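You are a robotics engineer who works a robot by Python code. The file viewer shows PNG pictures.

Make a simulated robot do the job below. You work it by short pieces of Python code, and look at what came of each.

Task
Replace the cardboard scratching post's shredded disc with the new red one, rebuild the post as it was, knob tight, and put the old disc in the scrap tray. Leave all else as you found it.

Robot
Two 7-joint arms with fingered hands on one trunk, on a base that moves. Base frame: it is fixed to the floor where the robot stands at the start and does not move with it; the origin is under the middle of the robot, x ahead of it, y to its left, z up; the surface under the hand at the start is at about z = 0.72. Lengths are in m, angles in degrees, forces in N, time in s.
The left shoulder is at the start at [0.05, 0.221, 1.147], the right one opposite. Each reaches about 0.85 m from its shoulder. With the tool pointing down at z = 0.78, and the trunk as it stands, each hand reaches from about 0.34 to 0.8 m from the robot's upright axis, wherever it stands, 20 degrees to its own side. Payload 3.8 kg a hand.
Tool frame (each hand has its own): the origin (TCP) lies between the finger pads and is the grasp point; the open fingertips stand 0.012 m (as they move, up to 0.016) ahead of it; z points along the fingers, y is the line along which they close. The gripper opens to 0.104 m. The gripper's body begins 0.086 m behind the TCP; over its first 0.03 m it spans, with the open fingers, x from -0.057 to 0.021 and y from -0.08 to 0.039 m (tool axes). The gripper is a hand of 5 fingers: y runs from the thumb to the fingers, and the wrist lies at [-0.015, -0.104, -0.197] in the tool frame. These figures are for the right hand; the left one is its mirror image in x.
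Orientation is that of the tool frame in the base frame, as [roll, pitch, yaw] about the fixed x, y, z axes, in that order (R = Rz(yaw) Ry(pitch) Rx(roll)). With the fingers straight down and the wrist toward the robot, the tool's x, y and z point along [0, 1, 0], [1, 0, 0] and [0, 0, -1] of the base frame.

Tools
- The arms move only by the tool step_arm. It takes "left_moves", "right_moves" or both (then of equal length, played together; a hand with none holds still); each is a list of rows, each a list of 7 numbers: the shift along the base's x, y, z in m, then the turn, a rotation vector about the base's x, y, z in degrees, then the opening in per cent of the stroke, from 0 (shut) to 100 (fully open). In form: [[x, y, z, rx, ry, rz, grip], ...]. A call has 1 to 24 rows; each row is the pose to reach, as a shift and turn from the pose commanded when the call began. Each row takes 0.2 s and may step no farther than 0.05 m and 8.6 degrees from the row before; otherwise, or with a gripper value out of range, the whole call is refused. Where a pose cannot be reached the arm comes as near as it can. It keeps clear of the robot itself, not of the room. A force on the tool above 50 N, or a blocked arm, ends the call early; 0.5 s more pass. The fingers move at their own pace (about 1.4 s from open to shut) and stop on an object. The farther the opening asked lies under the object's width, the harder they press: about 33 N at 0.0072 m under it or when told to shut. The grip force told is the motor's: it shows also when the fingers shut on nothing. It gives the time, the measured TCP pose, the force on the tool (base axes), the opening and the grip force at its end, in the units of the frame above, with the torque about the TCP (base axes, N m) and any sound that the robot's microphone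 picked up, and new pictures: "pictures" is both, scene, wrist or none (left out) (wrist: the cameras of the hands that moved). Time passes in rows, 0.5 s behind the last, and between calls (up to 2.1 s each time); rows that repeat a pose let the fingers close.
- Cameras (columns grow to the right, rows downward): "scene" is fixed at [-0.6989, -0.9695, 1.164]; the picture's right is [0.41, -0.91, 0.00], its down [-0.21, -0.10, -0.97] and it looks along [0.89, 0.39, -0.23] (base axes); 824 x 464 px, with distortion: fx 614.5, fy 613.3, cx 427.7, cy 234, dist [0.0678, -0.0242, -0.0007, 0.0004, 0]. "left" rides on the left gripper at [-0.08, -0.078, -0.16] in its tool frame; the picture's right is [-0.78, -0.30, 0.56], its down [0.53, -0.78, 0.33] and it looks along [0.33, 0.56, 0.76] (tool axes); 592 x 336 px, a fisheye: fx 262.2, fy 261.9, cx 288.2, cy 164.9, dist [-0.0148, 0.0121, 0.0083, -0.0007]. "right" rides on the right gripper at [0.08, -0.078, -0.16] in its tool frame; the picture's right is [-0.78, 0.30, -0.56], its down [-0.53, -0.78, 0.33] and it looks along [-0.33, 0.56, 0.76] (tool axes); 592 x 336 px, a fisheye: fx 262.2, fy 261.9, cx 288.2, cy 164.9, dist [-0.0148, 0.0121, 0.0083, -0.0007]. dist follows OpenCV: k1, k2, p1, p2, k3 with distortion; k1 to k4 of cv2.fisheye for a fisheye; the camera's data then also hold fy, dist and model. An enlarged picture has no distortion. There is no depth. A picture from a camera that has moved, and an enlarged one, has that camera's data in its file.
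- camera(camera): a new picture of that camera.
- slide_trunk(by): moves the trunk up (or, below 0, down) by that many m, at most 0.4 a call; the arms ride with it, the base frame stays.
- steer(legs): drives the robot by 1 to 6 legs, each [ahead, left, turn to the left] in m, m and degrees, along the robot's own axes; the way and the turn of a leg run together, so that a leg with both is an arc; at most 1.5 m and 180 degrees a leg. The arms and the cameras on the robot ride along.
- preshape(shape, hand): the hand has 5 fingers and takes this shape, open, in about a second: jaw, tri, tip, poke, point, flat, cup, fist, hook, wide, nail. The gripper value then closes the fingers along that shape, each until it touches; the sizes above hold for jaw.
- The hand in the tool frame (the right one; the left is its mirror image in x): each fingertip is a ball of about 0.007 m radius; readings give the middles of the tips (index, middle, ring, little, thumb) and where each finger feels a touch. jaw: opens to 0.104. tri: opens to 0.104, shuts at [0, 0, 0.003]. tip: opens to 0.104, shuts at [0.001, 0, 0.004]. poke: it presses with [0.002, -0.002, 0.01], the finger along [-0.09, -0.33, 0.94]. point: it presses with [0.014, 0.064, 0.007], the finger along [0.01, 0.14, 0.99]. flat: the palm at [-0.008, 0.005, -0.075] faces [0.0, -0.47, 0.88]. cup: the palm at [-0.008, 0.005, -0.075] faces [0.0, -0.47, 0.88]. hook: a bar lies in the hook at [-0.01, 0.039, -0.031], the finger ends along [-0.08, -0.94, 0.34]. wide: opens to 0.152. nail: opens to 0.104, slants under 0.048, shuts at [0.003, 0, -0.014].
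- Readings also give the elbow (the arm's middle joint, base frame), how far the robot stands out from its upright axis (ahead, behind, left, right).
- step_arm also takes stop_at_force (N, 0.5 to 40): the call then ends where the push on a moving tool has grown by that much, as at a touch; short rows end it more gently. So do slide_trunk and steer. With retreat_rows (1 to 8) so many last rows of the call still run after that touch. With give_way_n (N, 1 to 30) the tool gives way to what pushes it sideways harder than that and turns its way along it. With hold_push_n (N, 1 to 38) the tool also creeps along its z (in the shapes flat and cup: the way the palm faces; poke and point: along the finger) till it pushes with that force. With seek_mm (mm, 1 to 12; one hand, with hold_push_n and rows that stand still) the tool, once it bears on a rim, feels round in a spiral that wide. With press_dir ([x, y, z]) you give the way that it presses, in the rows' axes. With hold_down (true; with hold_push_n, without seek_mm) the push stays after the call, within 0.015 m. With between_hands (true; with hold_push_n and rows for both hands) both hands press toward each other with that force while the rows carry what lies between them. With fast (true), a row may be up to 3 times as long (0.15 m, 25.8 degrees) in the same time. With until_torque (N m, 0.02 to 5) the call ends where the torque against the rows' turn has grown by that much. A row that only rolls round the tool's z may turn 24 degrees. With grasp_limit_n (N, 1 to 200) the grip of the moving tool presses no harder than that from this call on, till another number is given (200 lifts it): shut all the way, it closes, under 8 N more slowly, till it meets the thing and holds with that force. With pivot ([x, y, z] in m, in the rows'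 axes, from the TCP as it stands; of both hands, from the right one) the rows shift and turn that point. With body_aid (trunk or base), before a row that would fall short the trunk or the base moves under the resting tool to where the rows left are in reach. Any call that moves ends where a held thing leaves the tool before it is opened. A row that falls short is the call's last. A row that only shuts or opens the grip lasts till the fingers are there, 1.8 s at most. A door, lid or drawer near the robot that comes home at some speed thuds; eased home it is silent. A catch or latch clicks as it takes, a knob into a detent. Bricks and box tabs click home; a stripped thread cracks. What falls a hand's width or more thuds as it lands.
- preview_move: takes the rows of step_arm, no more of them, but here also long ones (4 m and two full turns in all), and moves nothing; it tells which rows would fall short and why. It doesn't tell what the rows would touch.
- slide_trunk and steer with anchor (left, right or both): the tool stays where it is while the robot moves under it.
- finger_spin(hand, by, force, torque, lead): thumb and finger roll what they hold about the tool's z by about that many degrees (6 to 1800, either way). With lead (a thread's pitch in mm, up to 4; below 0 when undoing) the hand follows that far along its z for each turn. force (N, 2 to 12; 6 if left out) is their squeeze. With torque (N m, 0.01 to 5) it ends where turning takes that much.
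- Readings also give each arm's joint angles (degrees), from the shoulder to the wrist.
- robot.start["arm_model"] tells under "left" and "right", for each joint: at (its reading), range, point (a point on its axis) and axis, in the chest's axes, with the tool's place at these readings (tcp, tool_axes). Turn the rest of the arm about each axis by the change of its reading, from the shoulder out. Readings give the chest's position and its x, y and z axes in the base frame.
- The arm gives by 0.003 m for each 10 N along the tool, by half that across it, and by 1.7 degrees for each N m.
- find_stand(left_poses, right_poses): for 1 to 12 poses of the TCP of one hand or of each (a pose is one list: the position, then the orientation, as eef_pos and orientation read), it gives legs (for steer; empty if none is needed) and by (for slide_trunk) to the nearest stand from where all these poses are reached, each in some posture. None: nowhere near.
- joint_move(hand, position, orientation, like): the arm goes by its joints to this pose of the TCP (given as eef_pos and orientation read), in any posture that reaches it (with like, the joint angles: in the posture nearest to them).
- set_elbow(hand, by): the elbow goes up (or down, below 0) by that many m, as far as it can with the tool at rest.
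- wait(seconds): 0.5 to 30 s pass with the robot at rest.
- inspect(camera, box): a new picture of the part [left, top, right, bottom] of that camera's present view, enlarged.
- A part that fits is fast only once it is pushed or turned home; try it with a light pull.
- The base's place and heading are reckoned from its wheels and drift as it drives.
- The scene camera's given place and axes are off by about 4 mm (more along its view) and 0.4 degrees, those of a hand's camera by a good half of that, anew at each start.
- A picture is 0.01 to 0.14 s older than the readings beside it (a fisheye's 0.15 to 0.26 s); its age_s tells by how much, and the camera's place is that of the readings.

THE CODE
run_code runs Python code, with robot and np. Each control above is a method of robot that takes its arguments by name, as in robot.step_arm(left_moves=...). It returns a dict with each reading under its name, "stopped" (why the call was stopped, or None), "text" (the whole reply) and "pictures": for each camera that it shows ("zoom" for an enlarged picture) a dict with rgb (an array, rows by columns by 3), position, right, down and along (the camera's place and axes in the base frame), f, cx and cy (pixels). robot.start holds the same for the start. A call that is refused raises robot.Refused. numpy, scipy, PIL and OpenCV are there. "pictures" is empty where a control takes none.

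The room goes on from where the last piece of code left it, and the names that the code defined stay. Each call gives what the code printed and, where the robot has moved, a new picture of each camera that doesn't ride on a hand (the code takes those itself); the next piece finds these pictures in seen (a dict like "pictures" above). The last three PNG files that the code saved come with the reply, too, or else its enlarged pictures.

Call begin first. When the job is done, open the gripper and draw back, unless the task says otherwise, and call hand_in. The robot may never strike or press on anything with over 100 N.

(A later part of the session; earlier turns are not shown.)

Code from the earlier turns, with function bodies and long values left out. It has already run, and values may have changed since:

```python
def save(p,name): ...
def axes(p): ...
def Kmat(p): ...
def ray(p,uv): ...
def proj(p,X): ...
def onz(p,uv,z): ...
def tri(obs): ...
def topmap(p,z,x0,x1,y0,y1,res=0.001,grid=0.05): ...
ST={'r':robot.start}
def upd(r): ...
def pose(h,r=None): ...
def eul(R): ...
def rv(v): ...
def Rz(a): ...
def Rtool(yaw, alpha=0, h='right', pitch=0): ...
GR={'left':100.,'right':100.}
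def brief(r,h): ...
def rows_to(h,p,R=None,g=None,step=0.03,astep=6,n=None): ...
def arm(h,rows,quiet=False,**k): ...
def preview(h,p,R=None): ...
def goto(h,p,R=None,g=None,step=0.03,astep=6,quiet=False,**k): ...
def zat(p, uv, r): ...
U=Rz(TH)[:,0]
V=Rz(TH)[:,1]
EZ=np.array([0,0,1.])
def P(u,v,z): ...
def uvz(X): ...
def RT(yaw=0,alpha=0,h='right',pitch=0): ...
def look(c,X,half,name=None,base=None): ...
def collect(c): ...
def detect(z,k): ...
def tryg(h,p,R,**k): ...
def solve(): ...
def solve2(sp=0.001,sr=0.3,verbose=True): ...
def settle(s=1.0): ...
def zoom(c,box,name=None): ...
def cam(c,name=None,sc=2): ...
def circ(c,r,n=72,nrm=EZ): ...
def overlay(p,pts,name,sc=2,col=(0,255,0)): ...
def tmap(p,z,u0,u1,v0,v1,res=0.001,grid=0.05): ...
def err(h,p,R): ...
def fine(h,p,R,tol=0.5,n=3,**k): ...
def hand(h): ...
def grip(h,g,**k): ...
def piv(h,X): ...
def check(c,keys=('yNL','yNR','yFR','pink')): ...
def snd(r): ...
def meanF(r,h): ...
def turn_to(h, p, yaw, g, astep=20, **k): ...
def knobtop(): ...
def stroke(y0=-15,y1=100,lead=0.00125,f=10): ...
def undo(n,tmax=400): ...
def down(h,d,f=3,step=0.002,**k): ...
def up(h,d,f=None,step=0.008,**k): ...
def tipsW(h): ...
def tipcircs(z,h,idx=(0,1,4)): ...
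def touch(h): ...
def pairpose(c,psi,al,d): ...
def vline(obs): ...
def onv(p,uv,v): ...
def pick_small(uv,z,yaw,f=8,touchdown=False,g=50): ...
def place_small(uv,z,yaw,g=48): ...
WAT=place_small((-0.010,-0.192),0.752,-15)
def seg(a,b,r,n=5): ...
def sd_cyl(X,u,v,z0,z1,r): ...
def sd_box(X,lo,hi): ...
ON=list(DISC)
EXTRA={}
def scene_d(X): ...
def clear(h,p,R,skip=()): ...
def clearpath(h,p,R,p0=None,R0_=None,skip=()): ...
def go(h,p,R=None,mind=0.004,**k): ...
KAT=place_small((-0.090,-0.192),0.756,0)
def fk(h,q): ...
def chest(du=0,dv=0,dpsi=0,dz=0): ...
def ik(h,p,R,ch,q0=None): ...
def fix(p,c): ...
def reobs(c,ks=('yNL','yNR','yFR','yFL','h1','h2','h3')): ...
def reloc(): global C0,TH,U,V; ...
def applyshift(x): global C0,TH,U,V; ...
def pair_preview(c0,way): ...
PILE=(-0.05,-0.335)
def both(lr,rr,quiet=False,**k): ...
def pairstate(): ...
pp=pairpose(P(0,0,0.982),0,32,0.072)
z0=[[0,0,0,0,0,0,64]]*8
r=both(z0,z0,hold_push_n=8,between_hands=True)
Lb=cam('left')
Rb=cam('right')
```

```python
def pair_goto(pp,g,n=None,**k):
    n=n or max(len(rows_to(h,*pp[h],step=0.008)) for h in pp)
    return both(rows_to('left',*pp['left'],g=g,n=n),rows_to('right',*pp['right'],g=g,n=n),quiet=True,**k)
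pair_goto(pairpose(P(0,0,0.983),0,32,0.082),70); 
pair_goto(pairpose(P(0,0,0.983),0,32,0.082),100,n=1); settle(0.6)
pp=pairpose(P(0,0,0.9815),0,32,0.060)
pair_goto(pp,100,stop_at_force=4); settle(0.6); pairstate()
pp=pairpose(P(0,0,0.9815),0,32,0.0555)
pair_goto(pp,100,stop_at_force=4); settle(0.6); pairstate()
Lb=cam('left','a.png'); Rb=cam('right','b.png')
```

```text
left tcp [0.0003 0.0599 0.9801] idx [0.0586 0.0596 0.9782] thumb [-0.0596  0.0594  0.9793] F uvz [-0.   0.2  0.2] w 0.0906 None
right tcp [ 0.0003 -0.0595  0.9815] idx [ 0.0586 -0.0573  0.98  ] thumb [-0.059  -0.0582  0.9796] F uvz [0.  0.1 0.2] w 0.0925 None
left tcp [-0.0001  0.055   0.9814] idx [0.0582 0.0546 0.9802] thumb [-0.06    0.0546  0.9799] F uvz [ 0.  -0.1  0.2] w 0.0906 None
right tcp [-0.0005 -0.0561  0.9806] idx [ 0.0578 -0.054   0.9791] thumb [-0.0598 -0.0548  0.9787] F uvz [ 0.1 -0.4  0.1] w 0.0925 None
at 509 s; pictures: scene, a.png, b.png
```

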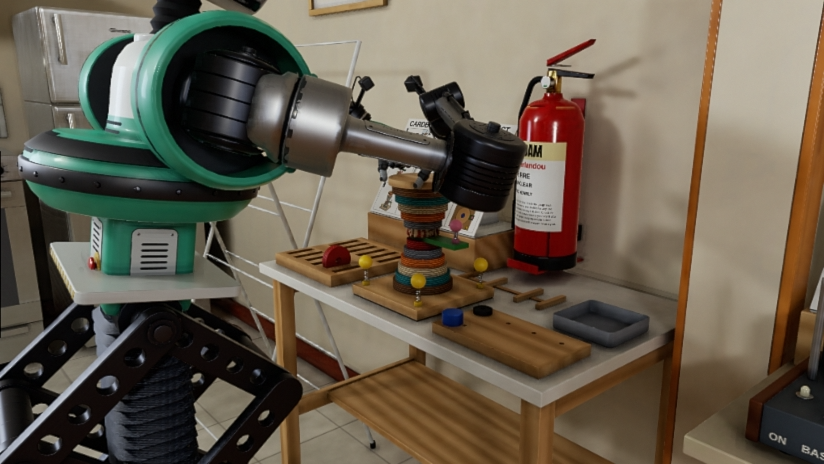

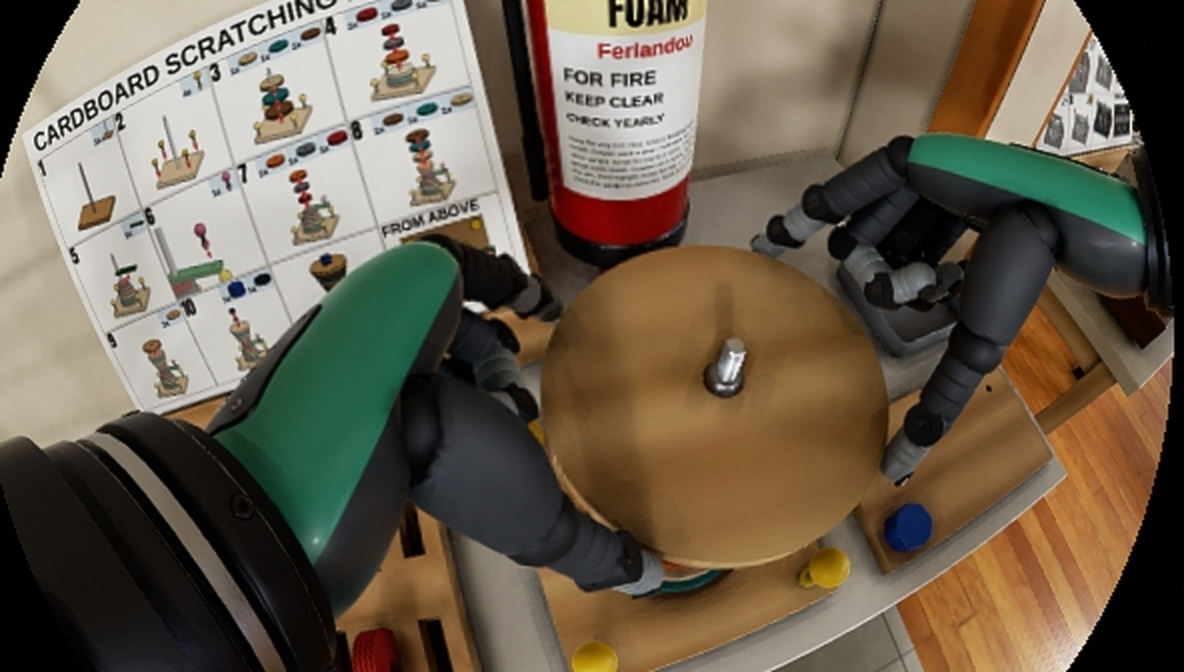

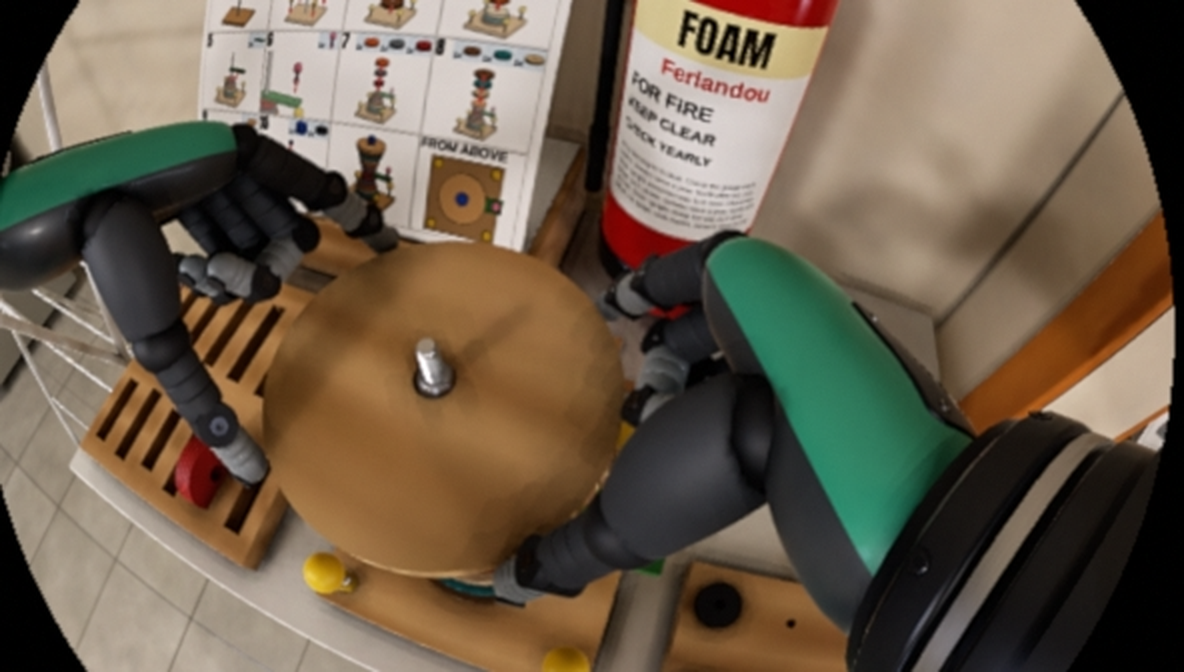

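```python
r=both([[0,0,0,0,0,0,70]],[[0,0,0,0,0,0,70]],grasp_limit_n=7,quiet=True)
for i in range(3):
    settle(0.7); pairstate(); print(ST['r']['left_finger_force'],ST['r']['right_finger_force'])
```

```text
left tcp [-0.0006  0.0582  0.9833] idx [0.0486 0.0572 0.9789] thumb [-0.0515  0.0576  0.9794] F uvz [-0.3  5.7  0.8] w 0.0889 left_touch: [[-0.0017, 0.0446, 0.0058], -, -, -, [-0.0005, -0.047, 0.0048]]
right tcp [-0.0002 -0.0578  0.9821] idx [ 0.0512 -0.0565  0.9781] thumb [-0.0533 -0.0577  0.9784] F uvz [ 0.1 -5.8  1. ] w 0.0929 right_touch: [[0.0014, 0.0464, 0.0064], -, -, -, [0.0013, -0.0498, 0.0062]]
7.1 7.2
left tcp [-0.0005  0.0582  0.9832] idx [0.0487 0.0573 0.9788] thumb [-0.0514  0.0577  0.9793] F uvz [-0.2  5.2  0.8] w 0.0889 left_touch: [[-0.0018, 0.0452, 0.006], -, -, -, [-0.0009, -0.0468, 0.0051]]
right tcp [-0.0001 -0.0579  0.982 ] idx [ 0.0513 -0.0566  0.978 ] thumb [-0.0532 -0.0577  0.9783] F uvz [ 0.2 -5.7  1. ] w 0.0929 right_touch: [[0.0017, 0.0475, 0.0064], -, -, -, [0.0016, -0.049, 0.0056]]
6.7 6.5
left tcp [-0.0005  0.0582  0.9833] idx [0.0487 0.0573 0.9789] thumb [-0.0514  0.0577  0.9794] F uvz [-0.2  5.5  0.3] w 0.0889 left_touch: [[-0.0022, 0.0454, 0.0062], -, -, -, [-0.0012, -0.047, 0.0048]]
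right tcp [-0.    -0.058  0.982] idx [ 0.0514 -0.0567  0.978 ] thumb [-0.0531 -0.0578  0.9783] F uvz [ 0.4 -5.7  1.1] w 0.0929 right_touch: [[0.002, 0.047, 0.006], -, -, -, [0.0016, -0.0491, 0.0063]]
6.6 6.8
at 515 s; pictures: scene
```

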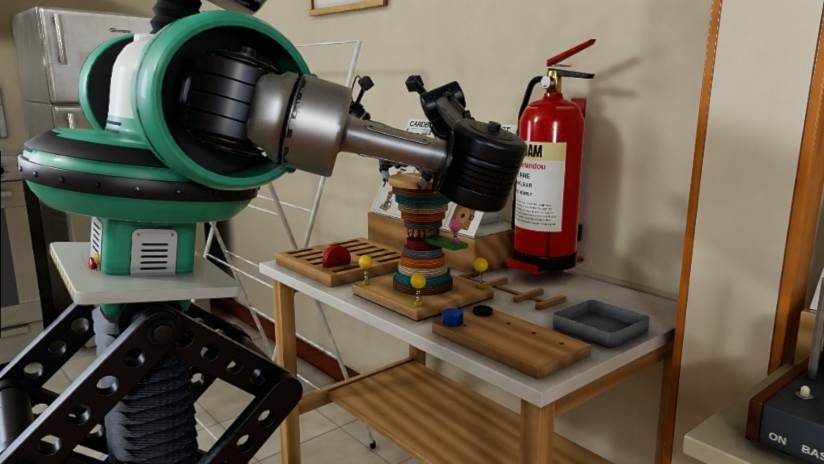

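```python
def pair_move(d,n,push=9,w=(0,0,0),**k):
    d=np.array(d,float); w=np.array(w,float)
    L=[list(d*(i+1)/n)+list(w*(i+1)/n)+[GR['left']] for i in range(n)]; Rr=[r_[:6]+[GR['right']] for r_ in L]
    if push: k.update(hold_push_n=push,between_hands=True)
    mid=(pose('left')[0]+pose('right')[0])/2
    k['pivot']=piv('right',mid)
    return both(L,Rr,quiet=True,**k)
pair_move([0,0,0],5); settle(0.6); pairstate()
pair_move([0,0,0.010],8); 
for i in range(2): settle(1.5); pairstate()
zoom('scene',[370,150,470,215],'c.png'); Lb=cam('left'); look('left',P(0,0,0.98),100,'a.png',Lb); Rb=cam('right'); look('right',P(0,0,0.98),100,'b.png',Rb);
```

```text
left tcp [0.0001 0.0572 0.982 ] idx [0.0486 0.0572 0.9776] thumb [-0.0508  0.0564  0.978 ] F uvz [0.4 8.8 0.6] w 0.0875 left_touch: [[-0.0012, 0.0456, 0.0059], -, -, -, [-0.0008, -0.0462, 0.0057]]
right tcp [ 0.0009 -0.0581  0.9808] idx [ 0.0512 -0.0575  0.9766] thumb [-0.0513 -0.0588  0.9769] F uvz [-0.7 -8.9  1.3] w 0.0928 right_touch: [[0.0007, 0.0476, 0.0059], -, -, -, [0.0012, -0.0492, 0.0056]]
left tcp [-0.0003  0.0572  0.9924] idx [0.0482 0.0572 0.9879] thumb [-0.0513  0.0575  0.9879] F uvz [ 0.1  8.6 -0.4] w 0.0865 left_touch: [[0.0005, 0.0464, 0.0063], -, -, -, [-0.0013, -0.0469, 0.0042]]
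right tcp [ 0.0003 -0.058   0.9904] idx [ 0.0514 -0.059   0.986 ] thumb [-0.0519 -0.0587  0.9865] F uvz [-0.2 -9.1 -0.8] w 0.093 right_touch: [[-0.0002, 0.0466, 0.0046], -, -, -, [0.0001, -0.0493, 0.0047]]
left tcp [-0.0003  0.0572  0.9924] idx [0.0482 0.0572 0.9879] thumb [-0.0513  0.0575  0.9879] F uvz [ 0.1  8.6 -0.7] w 0.0865 left_touch: [[0.0, 0.0466, 0.0061], -, -, -, [-0.0013, -0.0471, 0.0047]]
right tcp [ 0.0003 -0.058   0.9903] idx [ 0.0514 -0.059   0.9859] thumb [-0.0519 -0.0587  0.9864] F uvz [-0.1 -9.4 -0.9] w 0.0929 right_touch: [[0.0005, 0.0465, 0.0052], -, -, -, [0.0003, -0.0491, 0.005]]
at 521 s; pictures: scene, c.png, a.png, b.png
```

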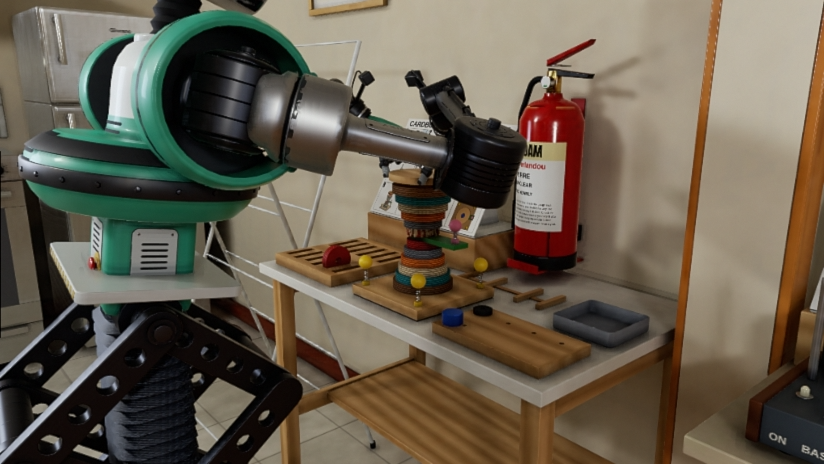

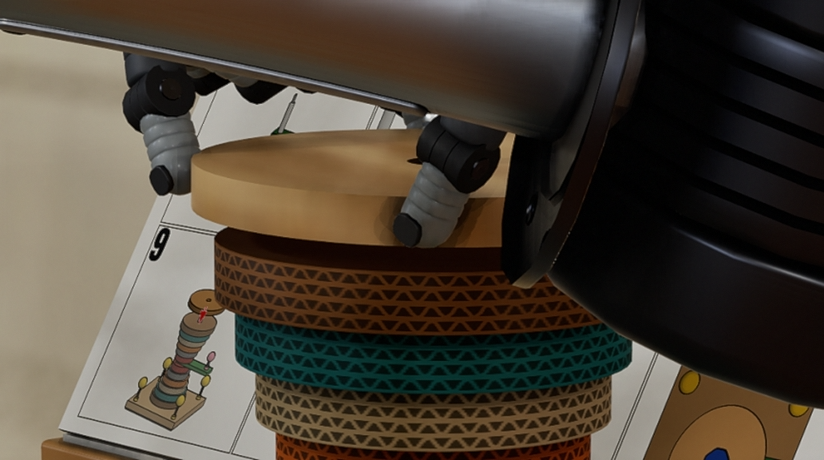

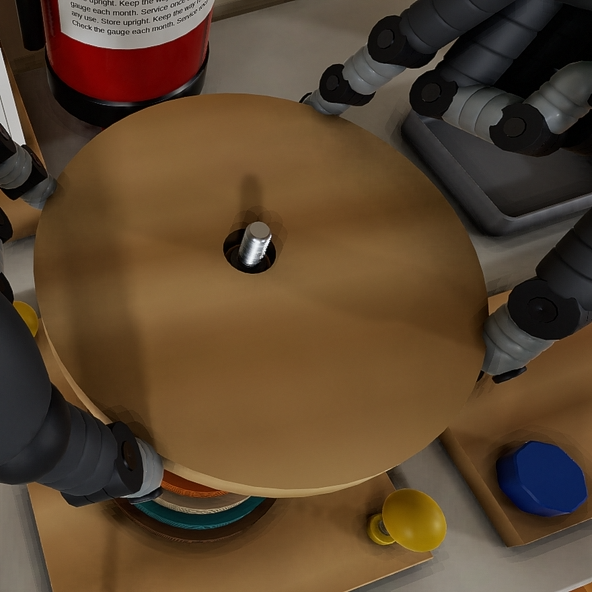

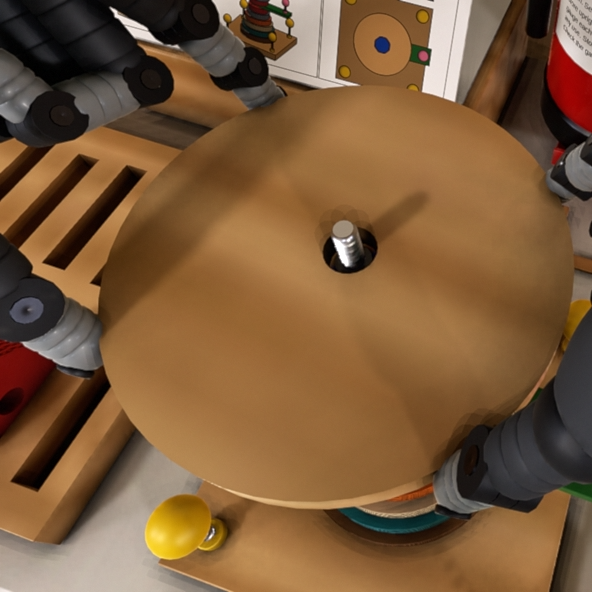

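```python
def mid(): return (pose('left')[0]+pose('right')[0])/2
r=pair_move([0,0,0.045],16); settle(0.5); pairstate()
if not r['stopped']:
    r=pair_move(P(-0.025,-0.17,1.036)-mid(),24); settle(0.5); pairstate()
Lb=cam('left','a.png')
```

```text
left tcp [-0.0005  0.0578  1.0366] idx [0.0481 0.0577 1.0321] thumb [-0.0503  0.0582  1.032 ] F uvz [ 0.2  9.2 -0.5] w 0.0865 left_touch: [[-0.0008, 0.046, 0.0053], -, -, -, [0.0001, -0.0455, 0.0048]]
right tcp [ 0.0012 -0.0566  1.0353] idx [ 0.0523 -0.0577  1.0309] thumb [-0.051  -0.0574  1.0314] F uvz [ 0.2 -9.8 -1. ] w 0.0928 right_touch: [[0.0004, 0.047, 0.0055], -, -, -, [0.0003, -0.0485, 0.0049]]
left tcp [-0.0245 -0.1117  1.0366] idx [ 0.0239 -0.1115  1.0325] thumb [-0.0753 -0.1114  1.0305] F uvz [ 0.2  7.6 -0.4] w 0.0895 left_touch: [[0.0006, 0.0448, 0.0057], -, -, -, [-0.0011, -0.0469, 0.0058]]
right tcp [-0.0244 -0.2275  1.0354] idx [ 0.0268 -0.2271  1.0313] thumb [-0.0757 -0.2294  1.0312] F uvz [ 0.  -7.5 -0.6] w 0.0926 right_touch: [[0.0004, 0.0464, 0.0054], -, -, -, [0.0012, -0.0484, 0.0055]]
at 531 s; pictures: scene, a.png
```

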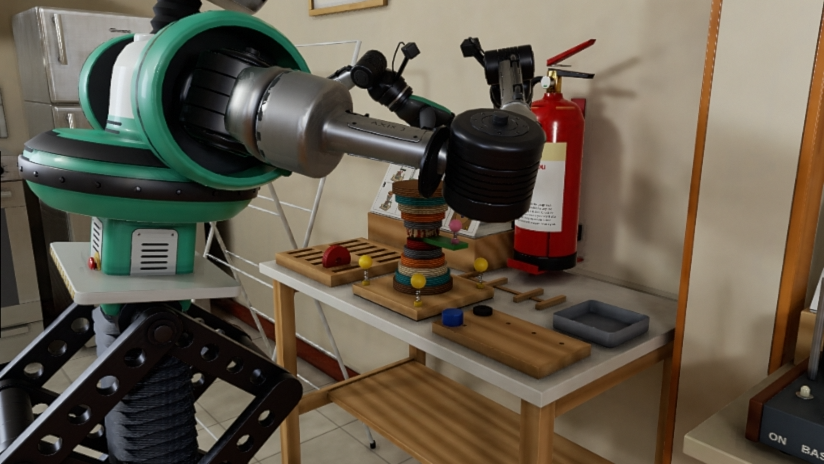

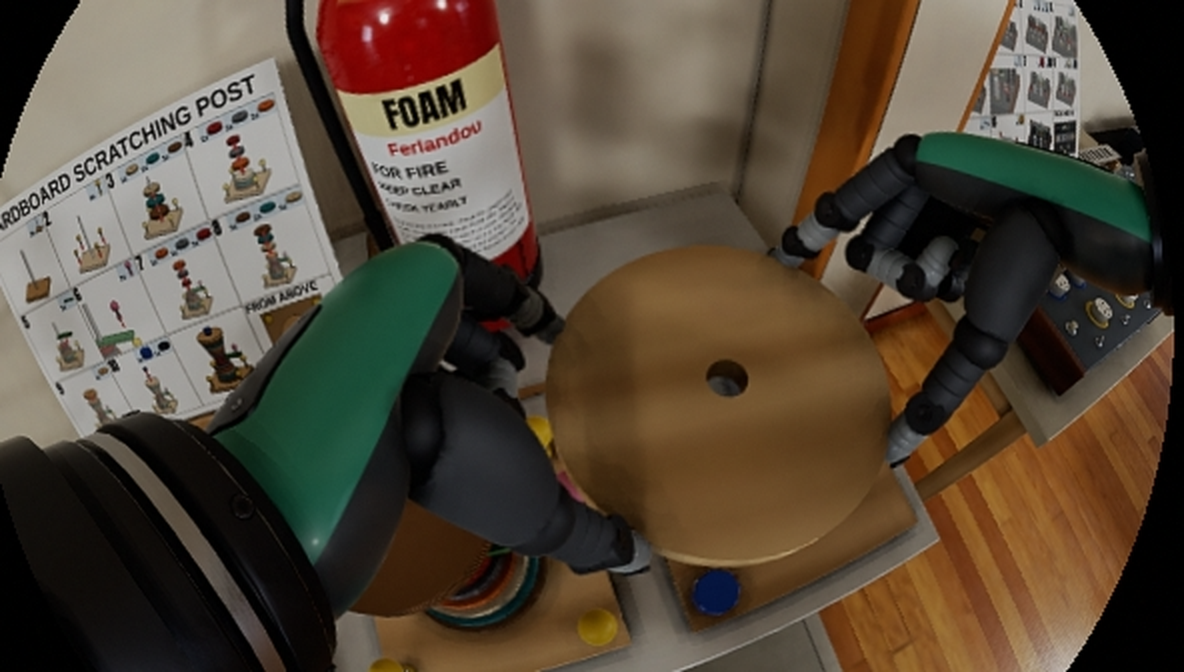

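```python
def armclear(h):
    c,A=chest(); pts=uvz(c+fk(h,ST['r'][h+'_joint angles'])[2]@A.T)
    X=np.array(seg(pts[3],pts[5],0,12))[:,:3]
    return 'elbow',np.round(pts[3],3).tolist(),'forearm axis',min((round(float(d.min()),3),k) for k,d in scene_d(X).items()),'hand',clear(h,*pose(h))
for tgt in [P(*PILE,1.0),P(*PILE,0.89),P(*PILE,0.80)]:
    r=pair_move(tgt-mid(),22); settle(0.5); pairstate(); print(armclear('left'),armclear('right'))
    if r['stopped'] or armclear('left')[3][0]<0.07: break
Lb=cam('left','a.png'); Rb=cam('right','b.png')
```

```text
left tcp [-0.0495 -0.2767  1.0008] idx [-0.0013 -0.2773  0.9969] thumb [-0.1006 -0.2764  0.9967] F uvz [-0.1  5.8 -1. ] w 0.0858 left_touch: [[-0.0015, 0.0443, 0.0065], -, -, -, [-0.0013, -0.0473, 0.0048]]
right tcp [-0.0505 -0.3949  0.9997] idx [-0.0002 -0.3941  0.9952] thumb [-0.1027 -0.3939  0.9959] F uvz [-0.3 -6.  -0.7] w 0.0928 right_touch: [[0.001, 0.0475, 0.006], -, -, -, [0.0001, -0.048, 0.006]]
('elbow', [-0.206, 0.15, 1.065], 'forearm axis', (0.181, 'brown'), 'hand', (0.1374, 'brown', 'palm')) ('elbow', [-0.471, -0.587, 1.106], 'forearm axis', (0.243, 'amp'), 'hand', (0.1837, 'amp', 'palm'))
left tcp [-0.0488 -0.2782  0.8898] idx [-0.0014 -0.2783  0.8857] thumb [-0.0988 -0.2773  0.8857] F uvz [ 0.1  9.5 -0.4] w 0.0861 left_touch: [[0.0002, 0.044, 0.0062], -, -, -, [-0.0003, -0.047, 0.005]]
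right tcp [-0.0503 -0.393   0.8901] idx [ 0.0009 -0.394   0.8848] thumb [-0.1023 -0.3942  0.8852] F uvz [-0.1 -9.3 -1.1] w 0.0912 right_touch: [[-0.0005, 0.0469, 0.0052], -, -, -, [0.0, -0.0487, 0.0064]]
('elbow', [-0.227, 0.157, 1.013], 'forearm axis', (0.139, 'brown'), 'hand', (0.0713, 'pink', 'palm')) ('elbow', [-0.474, -0.583, 1.082], 'forearm axis', (0.172, 'amp'), 'hand', (0.1323, 'amp', 'wrist'))
left tcp [-0.05   -0.278   0.7999] idx [-0.0035 -0.2779  0.7957] thumb [-0.1    -0.2768  0.7959] F uvz [-0.9  8.7 -0.8] w 0.0879 left_touch: [[-0.0008, 0.0446, 0.0063], -, -, -, [-0.001, -0.0473, 0.005]]
right tcp [-0.0508 -0.392   0.8002] idx [-0.0012 -0.3924  0.7956] thumb [-0.1029 -0.3936  0.7955] F uvz [ 0.6 -8.9 -0.4] w 0.0915 right_touch: [[0.0002, 0.0467, 0.0059], -, -, -, [0.0, -0.0479, 0.0058]]
('elbow', [-0.25, 0.153, 0.975], 'forearm axis', (0.131, 'brown'), 'hand', (0.0493, 'arm', 'palm')) ('elbow', [-0.467, -0.572, 1.048], 'forearm axis', (0.14, 'amp'), 'hand', (0.1008, 'board', 'thumbbase'))
at 547 s; pictures: scene, a.png, b.png
```

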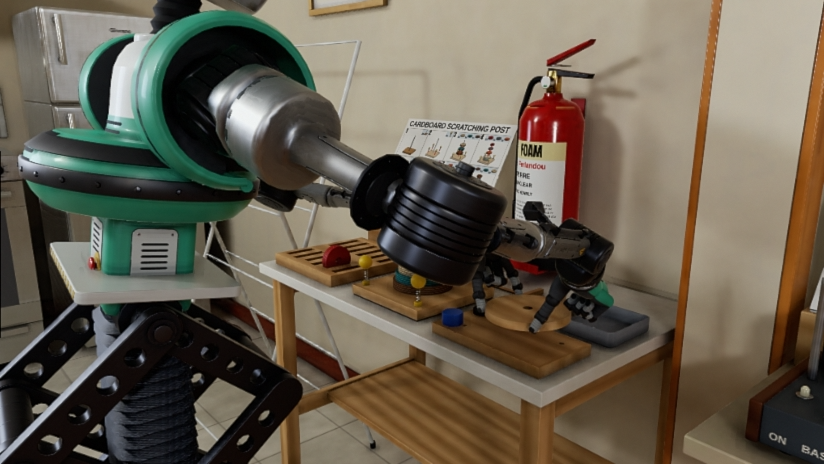

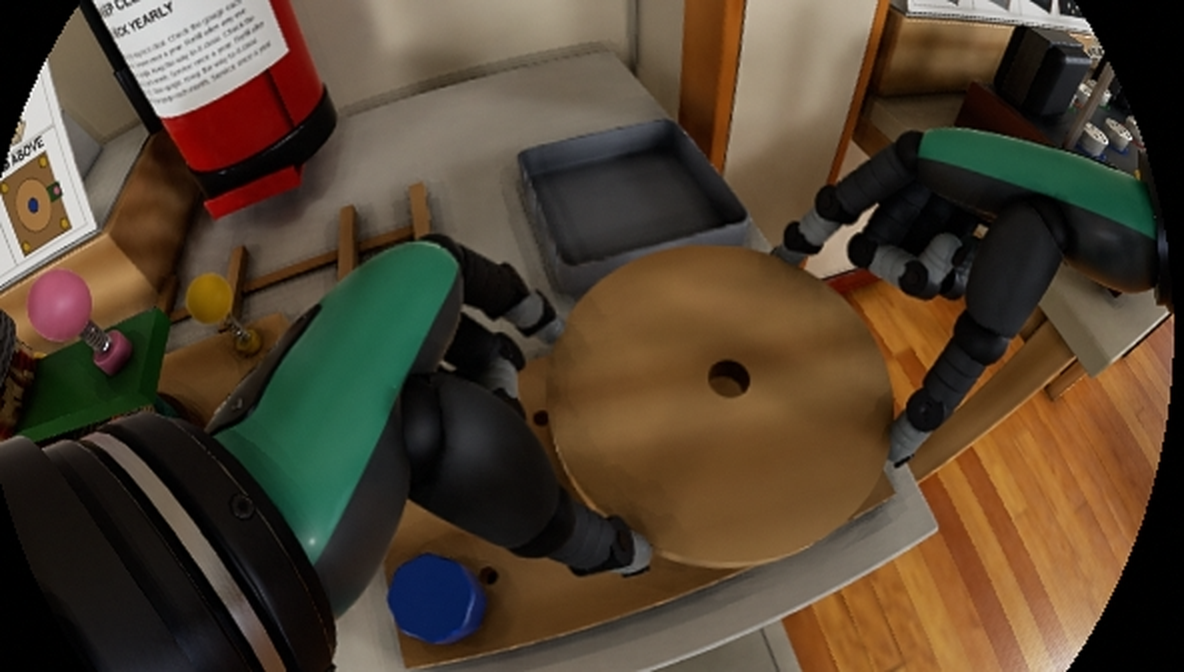

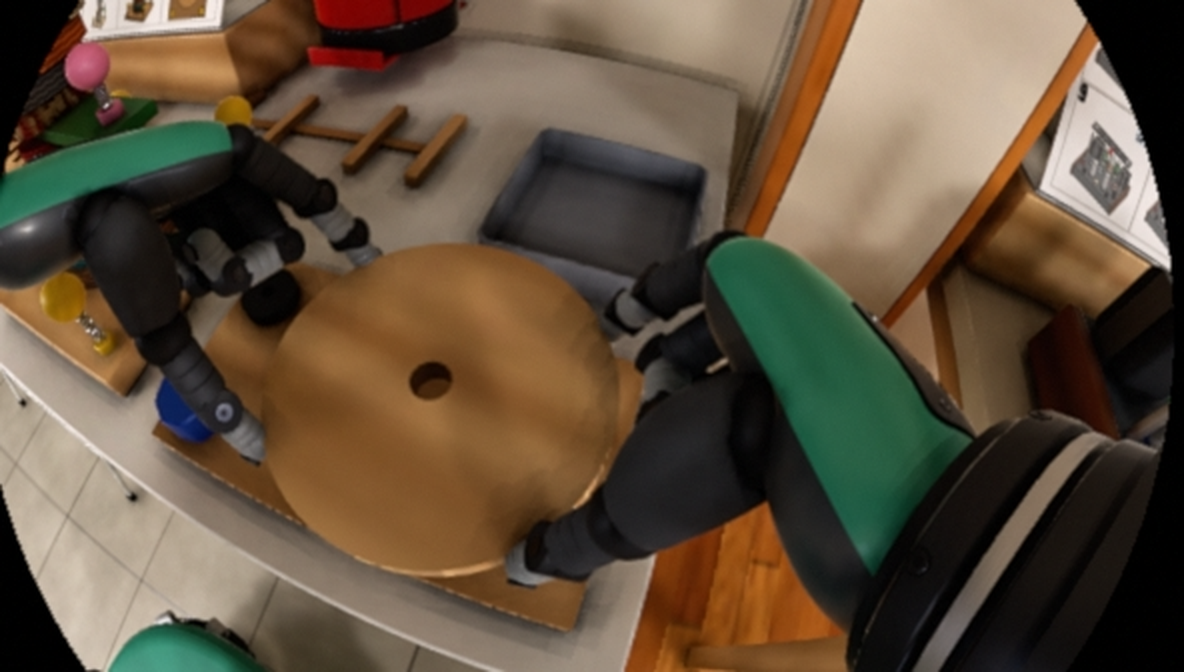

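```python
def Fz2(): return meanF(ST['r'],'left')[2],meanF(ST['r'],'right')[2]
r=pair_move(P(*PILE,0.761)-mid(),14); settle(0.5); print(uvz(mid()),Fz2())
for i in range(10):
    r=pair_move([0,0,-0.0015],2); settle(0.5); f=Fz2(); print(uvz(mid()),f)
    if sum(f)>0.6 or r['stopped']: break
pairstate(); look('scene',P(*PILE,0.76),50,'a.png');
```

```text
[-0.0502 -0.3352  0.7604] (np.float64(-0.52), np.float64(-0.84))
[-0.05   -0.3344  0.7581] (np.float64(-0.73), np.float64(-0.78))
[-0.0503 -0.3358  0.7566] (np.float64(-0.68), np.float64(-0.97))
[-0.0504 -0.3342  0.756 ] (np.float64(-0.82), np.float64(-0.52))
[-0.0499 -0.3341  0.7538] (np.float64(-0.01), np.float64(-1.19))
[-0.0504 -0.3352  0.7535] (np.float64(1.85), np.float64(-0.39))
left tcp [-0.0497 -0.2768  0.7529] idx [-0.0032 -0.2766  0.7486] thumb [-0.0997 -0.2758  0.749 ] F uvz [-0.1  8.5  1.8] w 0.0883 left_touch: [[-0.001, 0.0442, 0.0055], -, -, -, [-0.001, -0.0479, 0.0066]]
right tcp [-0.0511 -0.3937  0.7541] idx [-0.0006 -0.3936  0.7492] thumb [-0.1028 -0.3944  0.7498] F uvz [ 0.6 -9.1 -0.4] w 0.0921 right_touch: [[0.0003, 0.0471, 0.0066], -, -, -, [0.0012, -0.0476, 0.0065]]
at 558 s; pictures: scene, a.png
```

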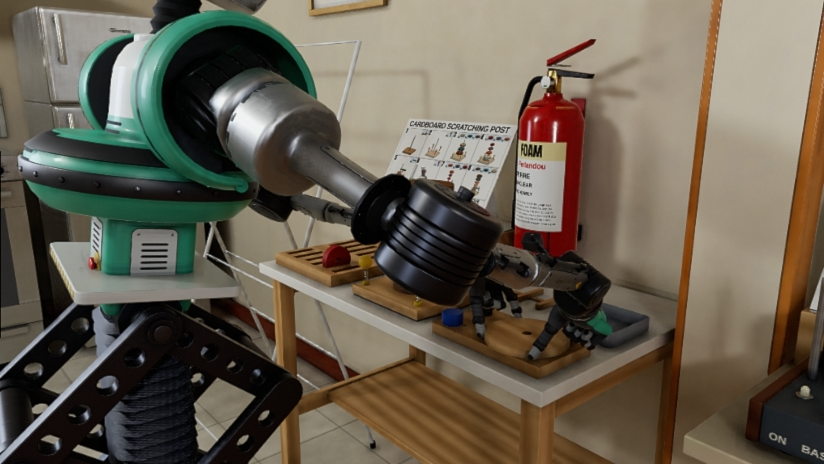

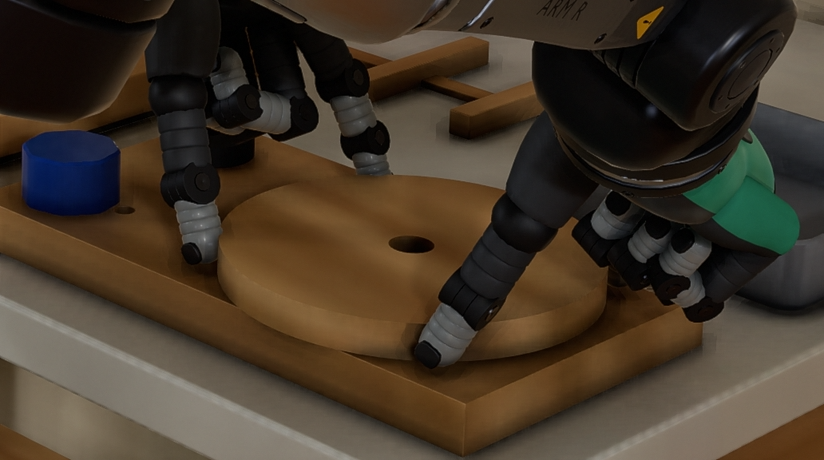

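```python
both([[0,0,0,0,0,0,70]],[[0,0,-0.0013,0,0,0,70]],quiet=True); settle(0.5); print(Fz2())
both([list(0.002*V)+[0,0,0,100]]*4,[list(-0.002*V)+[0,0,0,100]]*4,quiet=True); settle(0.6); pairstate()
both([list(0.008*V+[0,0,0.002])+[0,0,0,100]]+[list(0.008*V+[0,0,0.012*i])+[0,0,0,100] for i in range(1,6)],[list(-0.008*V+[0,0,0.002])+[0,0,0,100]]+[list(-0.008*V+[0,0,0.012*i])+[0,0,0,100] for i in range(1,6)],quiet=True)
go('left',P(-0.06,-0.265,1.05),RT(0,32,'left'),step=0.02)
go('left',P(-0.08,0.24,1.06),RT(-20,15,'left',5))
go('right',P(-0.05,-0.36,0.90),RT(0,10)); settle(0.8)
Rb=cam('right','a.png'); check('scene')
```

```text
(np.float64(1.86), np.float64(0.56))
left tcp [-0.0505 -0.2805  0.7531] idx [ 0.0077 -0.282   0.7522] thumb [-0.11   -0.281   0.7517] F uvz [-0.3 -0.3 -0.2] w 0.0915 None
right tcp [-0.0517 -0.3894  0.7525] idx [ 0.0047 -0.3895  0.748 ] thumb [-0.109  -0.3899  0.7499] F uvz [ 0.2 -0.1  0.2] w 0.0928 None
  scene yNL off mm [-0.2  0.2  0.1]
  scene yNR off mm [-0.  0. -0.]
at 574 s; pictures: scene, a.png
```

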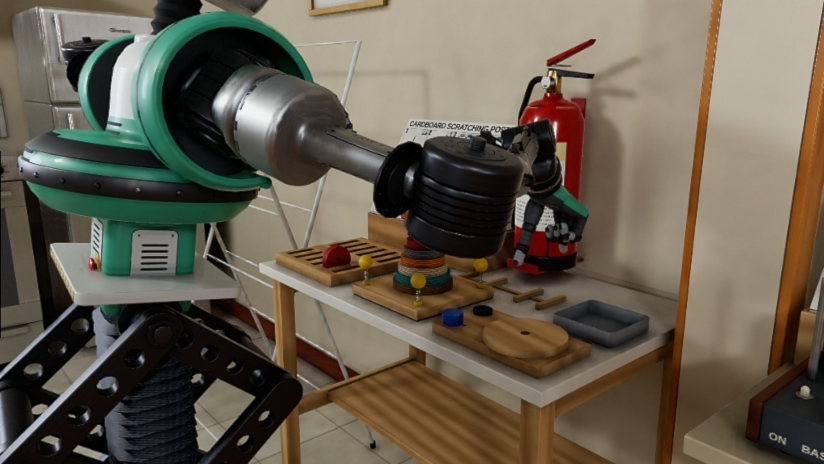

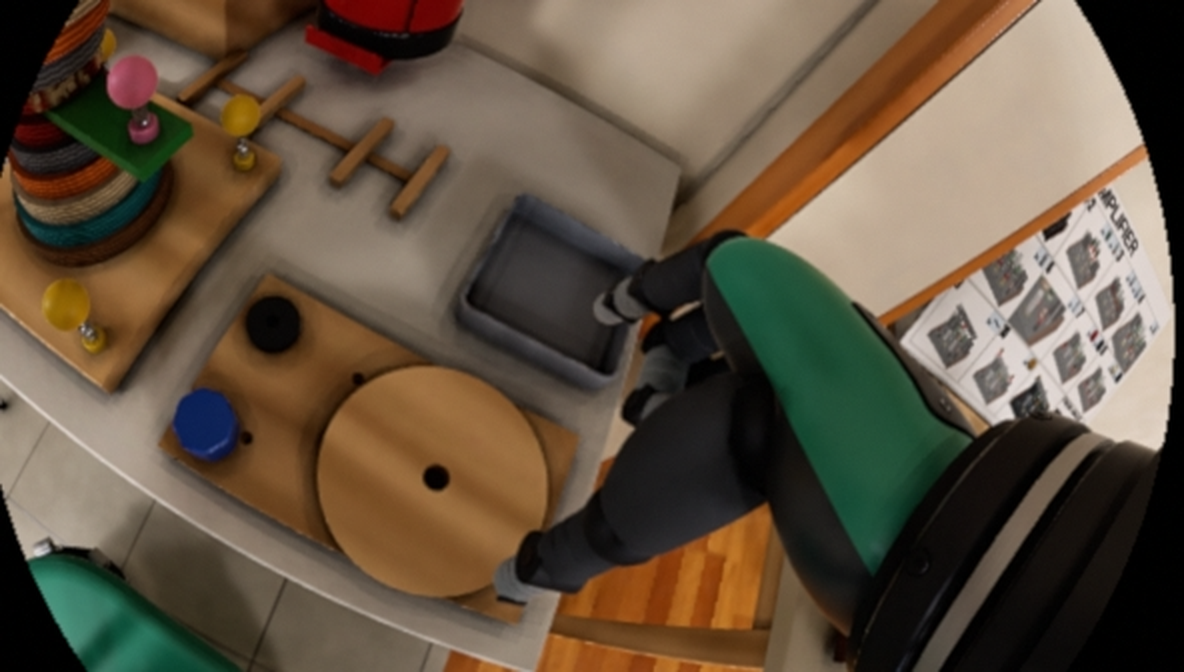

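```python
def gtip(y): return float(min(100,35+(y-0.0217)/0.00061))
def pair_grasp(uv,r_,ztop,zapp,psi=0,f=7):
    Rr=r_+0.007; y=0.707*Rr; g=gtip(y+0.008); zt=ztop-0.003
    def stage(z,d,step=0.012,**k):
        pp=pairpose(P(*uv,z),psi,32,d)
        for h in pp:
            c=clearpath(h,*pp[h]); 
            if c[0]<0.008: raise RuntimeError(h+str(c))
        n=min(24,max(len(rows_to(h,*pp[h],step=step)) for h in pp))
        rr=pair_goto(pp,g,n=n,**k)
        if rr['stopped']: raise RuntimeError(rr['stopped'])
        settle(0.5)
    stage(zapp,y+0.012,0.025); stage(zt+0.01,y+0.012); stage(zt,y+0.006,0.005,stop_at_force=4); stage(zt,y-0.001,0.003,stop_at_force=4)
    pairstate()
    gc=gtip(y-0.014)
    both([[0,0,0,0,0,0,gc]],[[0,0,0,0,0,0,gc]],grasp_limit_n=f,quiet=True); settle(1.0); pairstate()
    pair_move([0,0,0],4); settle(0.5)
    return g,mid()[2]-(ztop-0.018)
EXTRA['pile']=(*PILE,0.74,0.757,0.071)
go('right',P(-0.02,-0.15,1.04),RT(0,32)); go('left',P(-0.02,0.13,1.04),RT(0,32,'left'))
g,hb=pair_grasp((0,0),0.065,0.970,1.02); print(g,hb)
r=pair_move([0,0,0.010],8); settle(1.0); pairstate()
zoom('scene',[370,150,470,215],'c.png'); Lb=cam('left'); look('left',P(0,0,0.97),100,'a.png',Lb); 
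```

```text
left tcp [-0.0007  0.0511  0.9683] idx [0.0554 0.0488 0.9657] thumb [-0.059   0.0497  0.9665] F uvz [-0.4 -0.2  0.1] w 0.0949 None
right tcp [ 0.0005 -0.0507  0.9677] idx [ 0.0574 -0.0484  0.9658] thumb [-0.0578 -0.0512  0.9656] F uvz [-0.1 -0.6 -0.2] w 0.0971 None
left tcp [0.0014 0.0524 0.9686] idx [0.0466 0.0511 0.9641] thumb [-0.0487  0.0512  0.9637] F uvz [1.4 4.3 0.2] w 0.0879 left_touch: [[-0.002, 0.0412, 0.0067], -, -, -, [-0.0029, -0.0453, 0.0069]]
right tcp [-0.0004 -0.0536  0.9686] idx [ 0.0473 -0.0516  0.9646] thumb [-0.0484 -0.0536  0.9648] F uvz [-1.3 -4.8  0.4] w 0.0864 right_touch: [[0.0022, 0.0432, 0.0066], -, -, -, [0.0012, -0.0435, 0.0046]]
95.99016393442623 0.015850000000000142
left tcp [0.0004 0.0502 0.9779] idx [0.0448 0.0502 0.9731] thumb [-0.0492  0.0501  0.9742] F uvz [ 2.   8.3 -0.4] w 0.0875 left_touch: [[-0.0007, 0.0426, 0.0062], -, -, -, [-0.0012, -0.0456, 0.0059]]
right tcp [ 0.0011 -0.0531  0.976 ] idx [ 0.0487 -0.052   0.9708] thumb [-0.0479 -0.0541  0.9725] F uvz [-2.1 -8.9 -0.9] w 0.0875 right_touch: [[0.0008, 0.0438, 0.0059], -, -, -, [0.0006, -0.0454, 0.0051]]
at 595 s; pictures: scene, c.png, a.png
```

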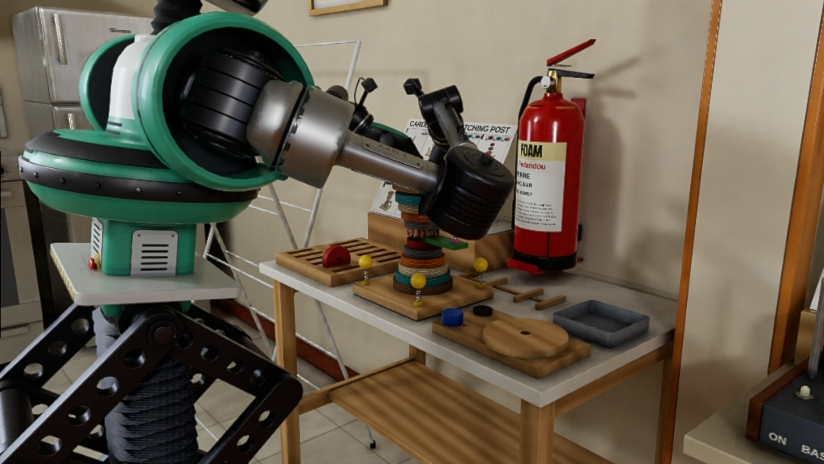

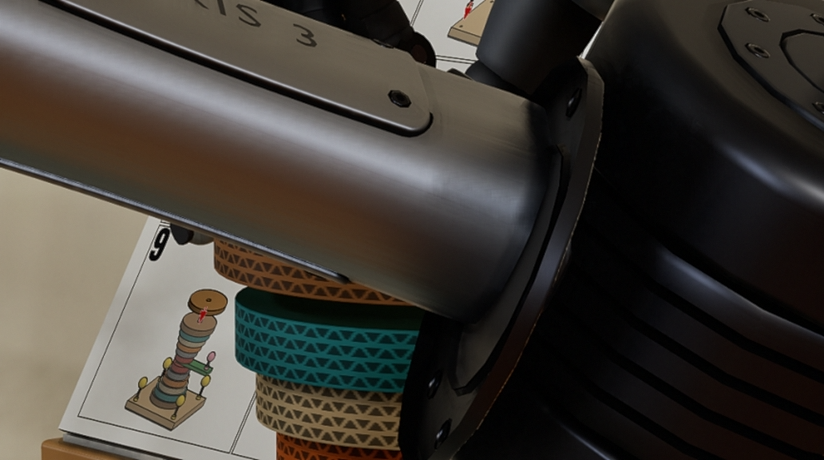

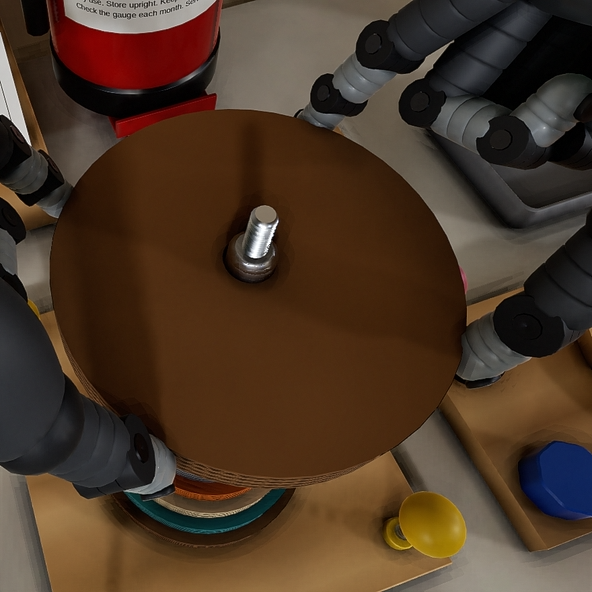

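```python
def netF():
    F=meanF(ST['r'],'left')+meanF(ST['r'],'right'); return np.array([F@U,F@V,F[2]])
def held2():
    ok=all(touch(h) is not None and touch(h).count('[')>=3 for h in ('left','right'))
    if not ok: pairstate(); raise RuntimeError('contact lost')
def pair_lift(zto,stepz=0.015):
    while mid()[2]<zto-0.002:
        F=netF(); c=np.clip((F[0]*U+F[1]*V)*0.00025,-0.001,0.001) if np.hypot(F[0],F[1])>1.2 else np.zeros(3)
        dz=min(stepz,zto-mid()[2]); r=pair_move(c+dz*EZ,5); settle(0.5); F=netF(); print(uvz(mid()),np.round(F,1))
        held2()
        if r['stopped'] or F[2]<-7: raise RuntimeError('jam')
def pair_path(pts,n=20):
    for tgt in pts:
        d=tgt-mid(); r=pair_move(d,int(np.clip(np.linalg.norm(d)/0.008,4,24))); settle(0.5); held2()
        a=armclear('left'); print(uvz(mid()),np.round(netF(),1),a[3],a[5])
        if r['stopped'] or a[3][0]<0.07: raise RuntimeError('path')
def pair_set(g,zexp):
    for i in range(12):
        r=pair_move([0,0,-0.0015],2); settle(0.5); f=Fz2()
        if sum(f)>0.8 or r['stopped']: break
    else: raise RuntimeError('no touch')
    print('touch',uvz(mid()),'expected',zexp,f)
    if abs(mid()[2]-zexp)>0.003: raise RuntimeError('touch height')
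    for i in range(2):
        f=Fz2(); dl=-0.001 if f[0]<0.1 else 0; dr=-0.001 if f[1]<0.1 else 0
        if dl or dr: both([[0,0,dl,0,0,0,GR['left']]],[[0,0,dr,0,0,0,GR['right']]],quiet=True); settle(0.5)
    at=uvz(mid()); print(Fz2())
    both([list(0.002*V)+[0,0,0,g]]*4,[list(-0.002*V)+[0,0,0,g]]*4,quiet=True); settle(0.5)
    both([list(0.008*V+[0,0,0.001])+[0,0,0,g]]+[list(0.008*V+[0,0,0.012*i])+[0,0,0,g] for i in range(1,5)],[list(-0.008*V+[0,0,0.001])+[0,0,0,g]]+[list(-0.008*V+[0,0,0.012*i])+[0,0,0,g] for i in range(1,5)],quiet=True)
    return at
def pair_free(pts,d,g=None):
    for tgt in pts:
        pp=pairpose(tgt,0,32,d)
        for h in pp:
            c=clearpath(h,*pp[h])
            if c[0]<0.008: raise RuntimeError(h+str(c))
        n=min(24,max(len(rows_to(h,*pp[h],step=0.025)) for h in pp))
        r=pair_goto(pp,GR['left'] if g is None else g,n=n)
        if r['stopped']: raise RuntimeError(r['stopped'])
AT={'cap':np.array([-0.0505,-0.3352])}; ZP=0.7565
pair_lift(1.04); ON.remove('brown')
pair_path([P(-0.025,-0.17,1.04),P(*PILE,1.0),P(*PILE,0.88),P(*PILE,ZP+hb+0.007)])
AT['brown']=pair_set(g,ZP+hb); ZP+=0.018; EXTRA['pile']=(*PILE,0.74,ZP,0.071)
settle(0.5); cam('left','a.png'); look('scene',P(*PILE,0.77),50,'b.png');
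```

```text
[ 0.0011 -0.0003  0.992 ] [ 0.3 -1.1 -0.4]
[ 0.001  -0.0006  1.0069] [-0.  -0.3 -0.7]
[0.0014 0.0004 1.0225] [-0.2  0.1 -0.3]
[ 0.0013 -0.0002  1.0367] [ 0.   0.3 -0.5]
[-0.0002  0.0001  1.0405] [ 0.   0.  -0.4]
[-0.0246 -0.1699  1.04  ] [ 0.6 -0.  -0.1] (0.226, 'stud') (0.074, 'stud', 'palm')
[-0.0496 -0.3361  1.    ] [-0.1  0.2 -0.7] (0.189, 'teal') (0.1489, 'pink', 'palm')
[-0.0492 -0.3346  0.8806] [ 0.4 -0.4 -0.2] (0.15, 'teal') (0.0728, 'pink', 'palm')
[-0.0509 -0.3351  0.779 ] [ 0.1 -0.2 -0.6] (0.145, 'teal') (0.0551, 'arm', 'palm')
touch [-0.0509 -0.3351  0.7706] expected 0.7723500000000001 (np.float64(0.81), np.float64(1.75))
(np.float64(0.81), np.float64(1.75))
at 635 s; pictures: scene, a.png, b.png
```

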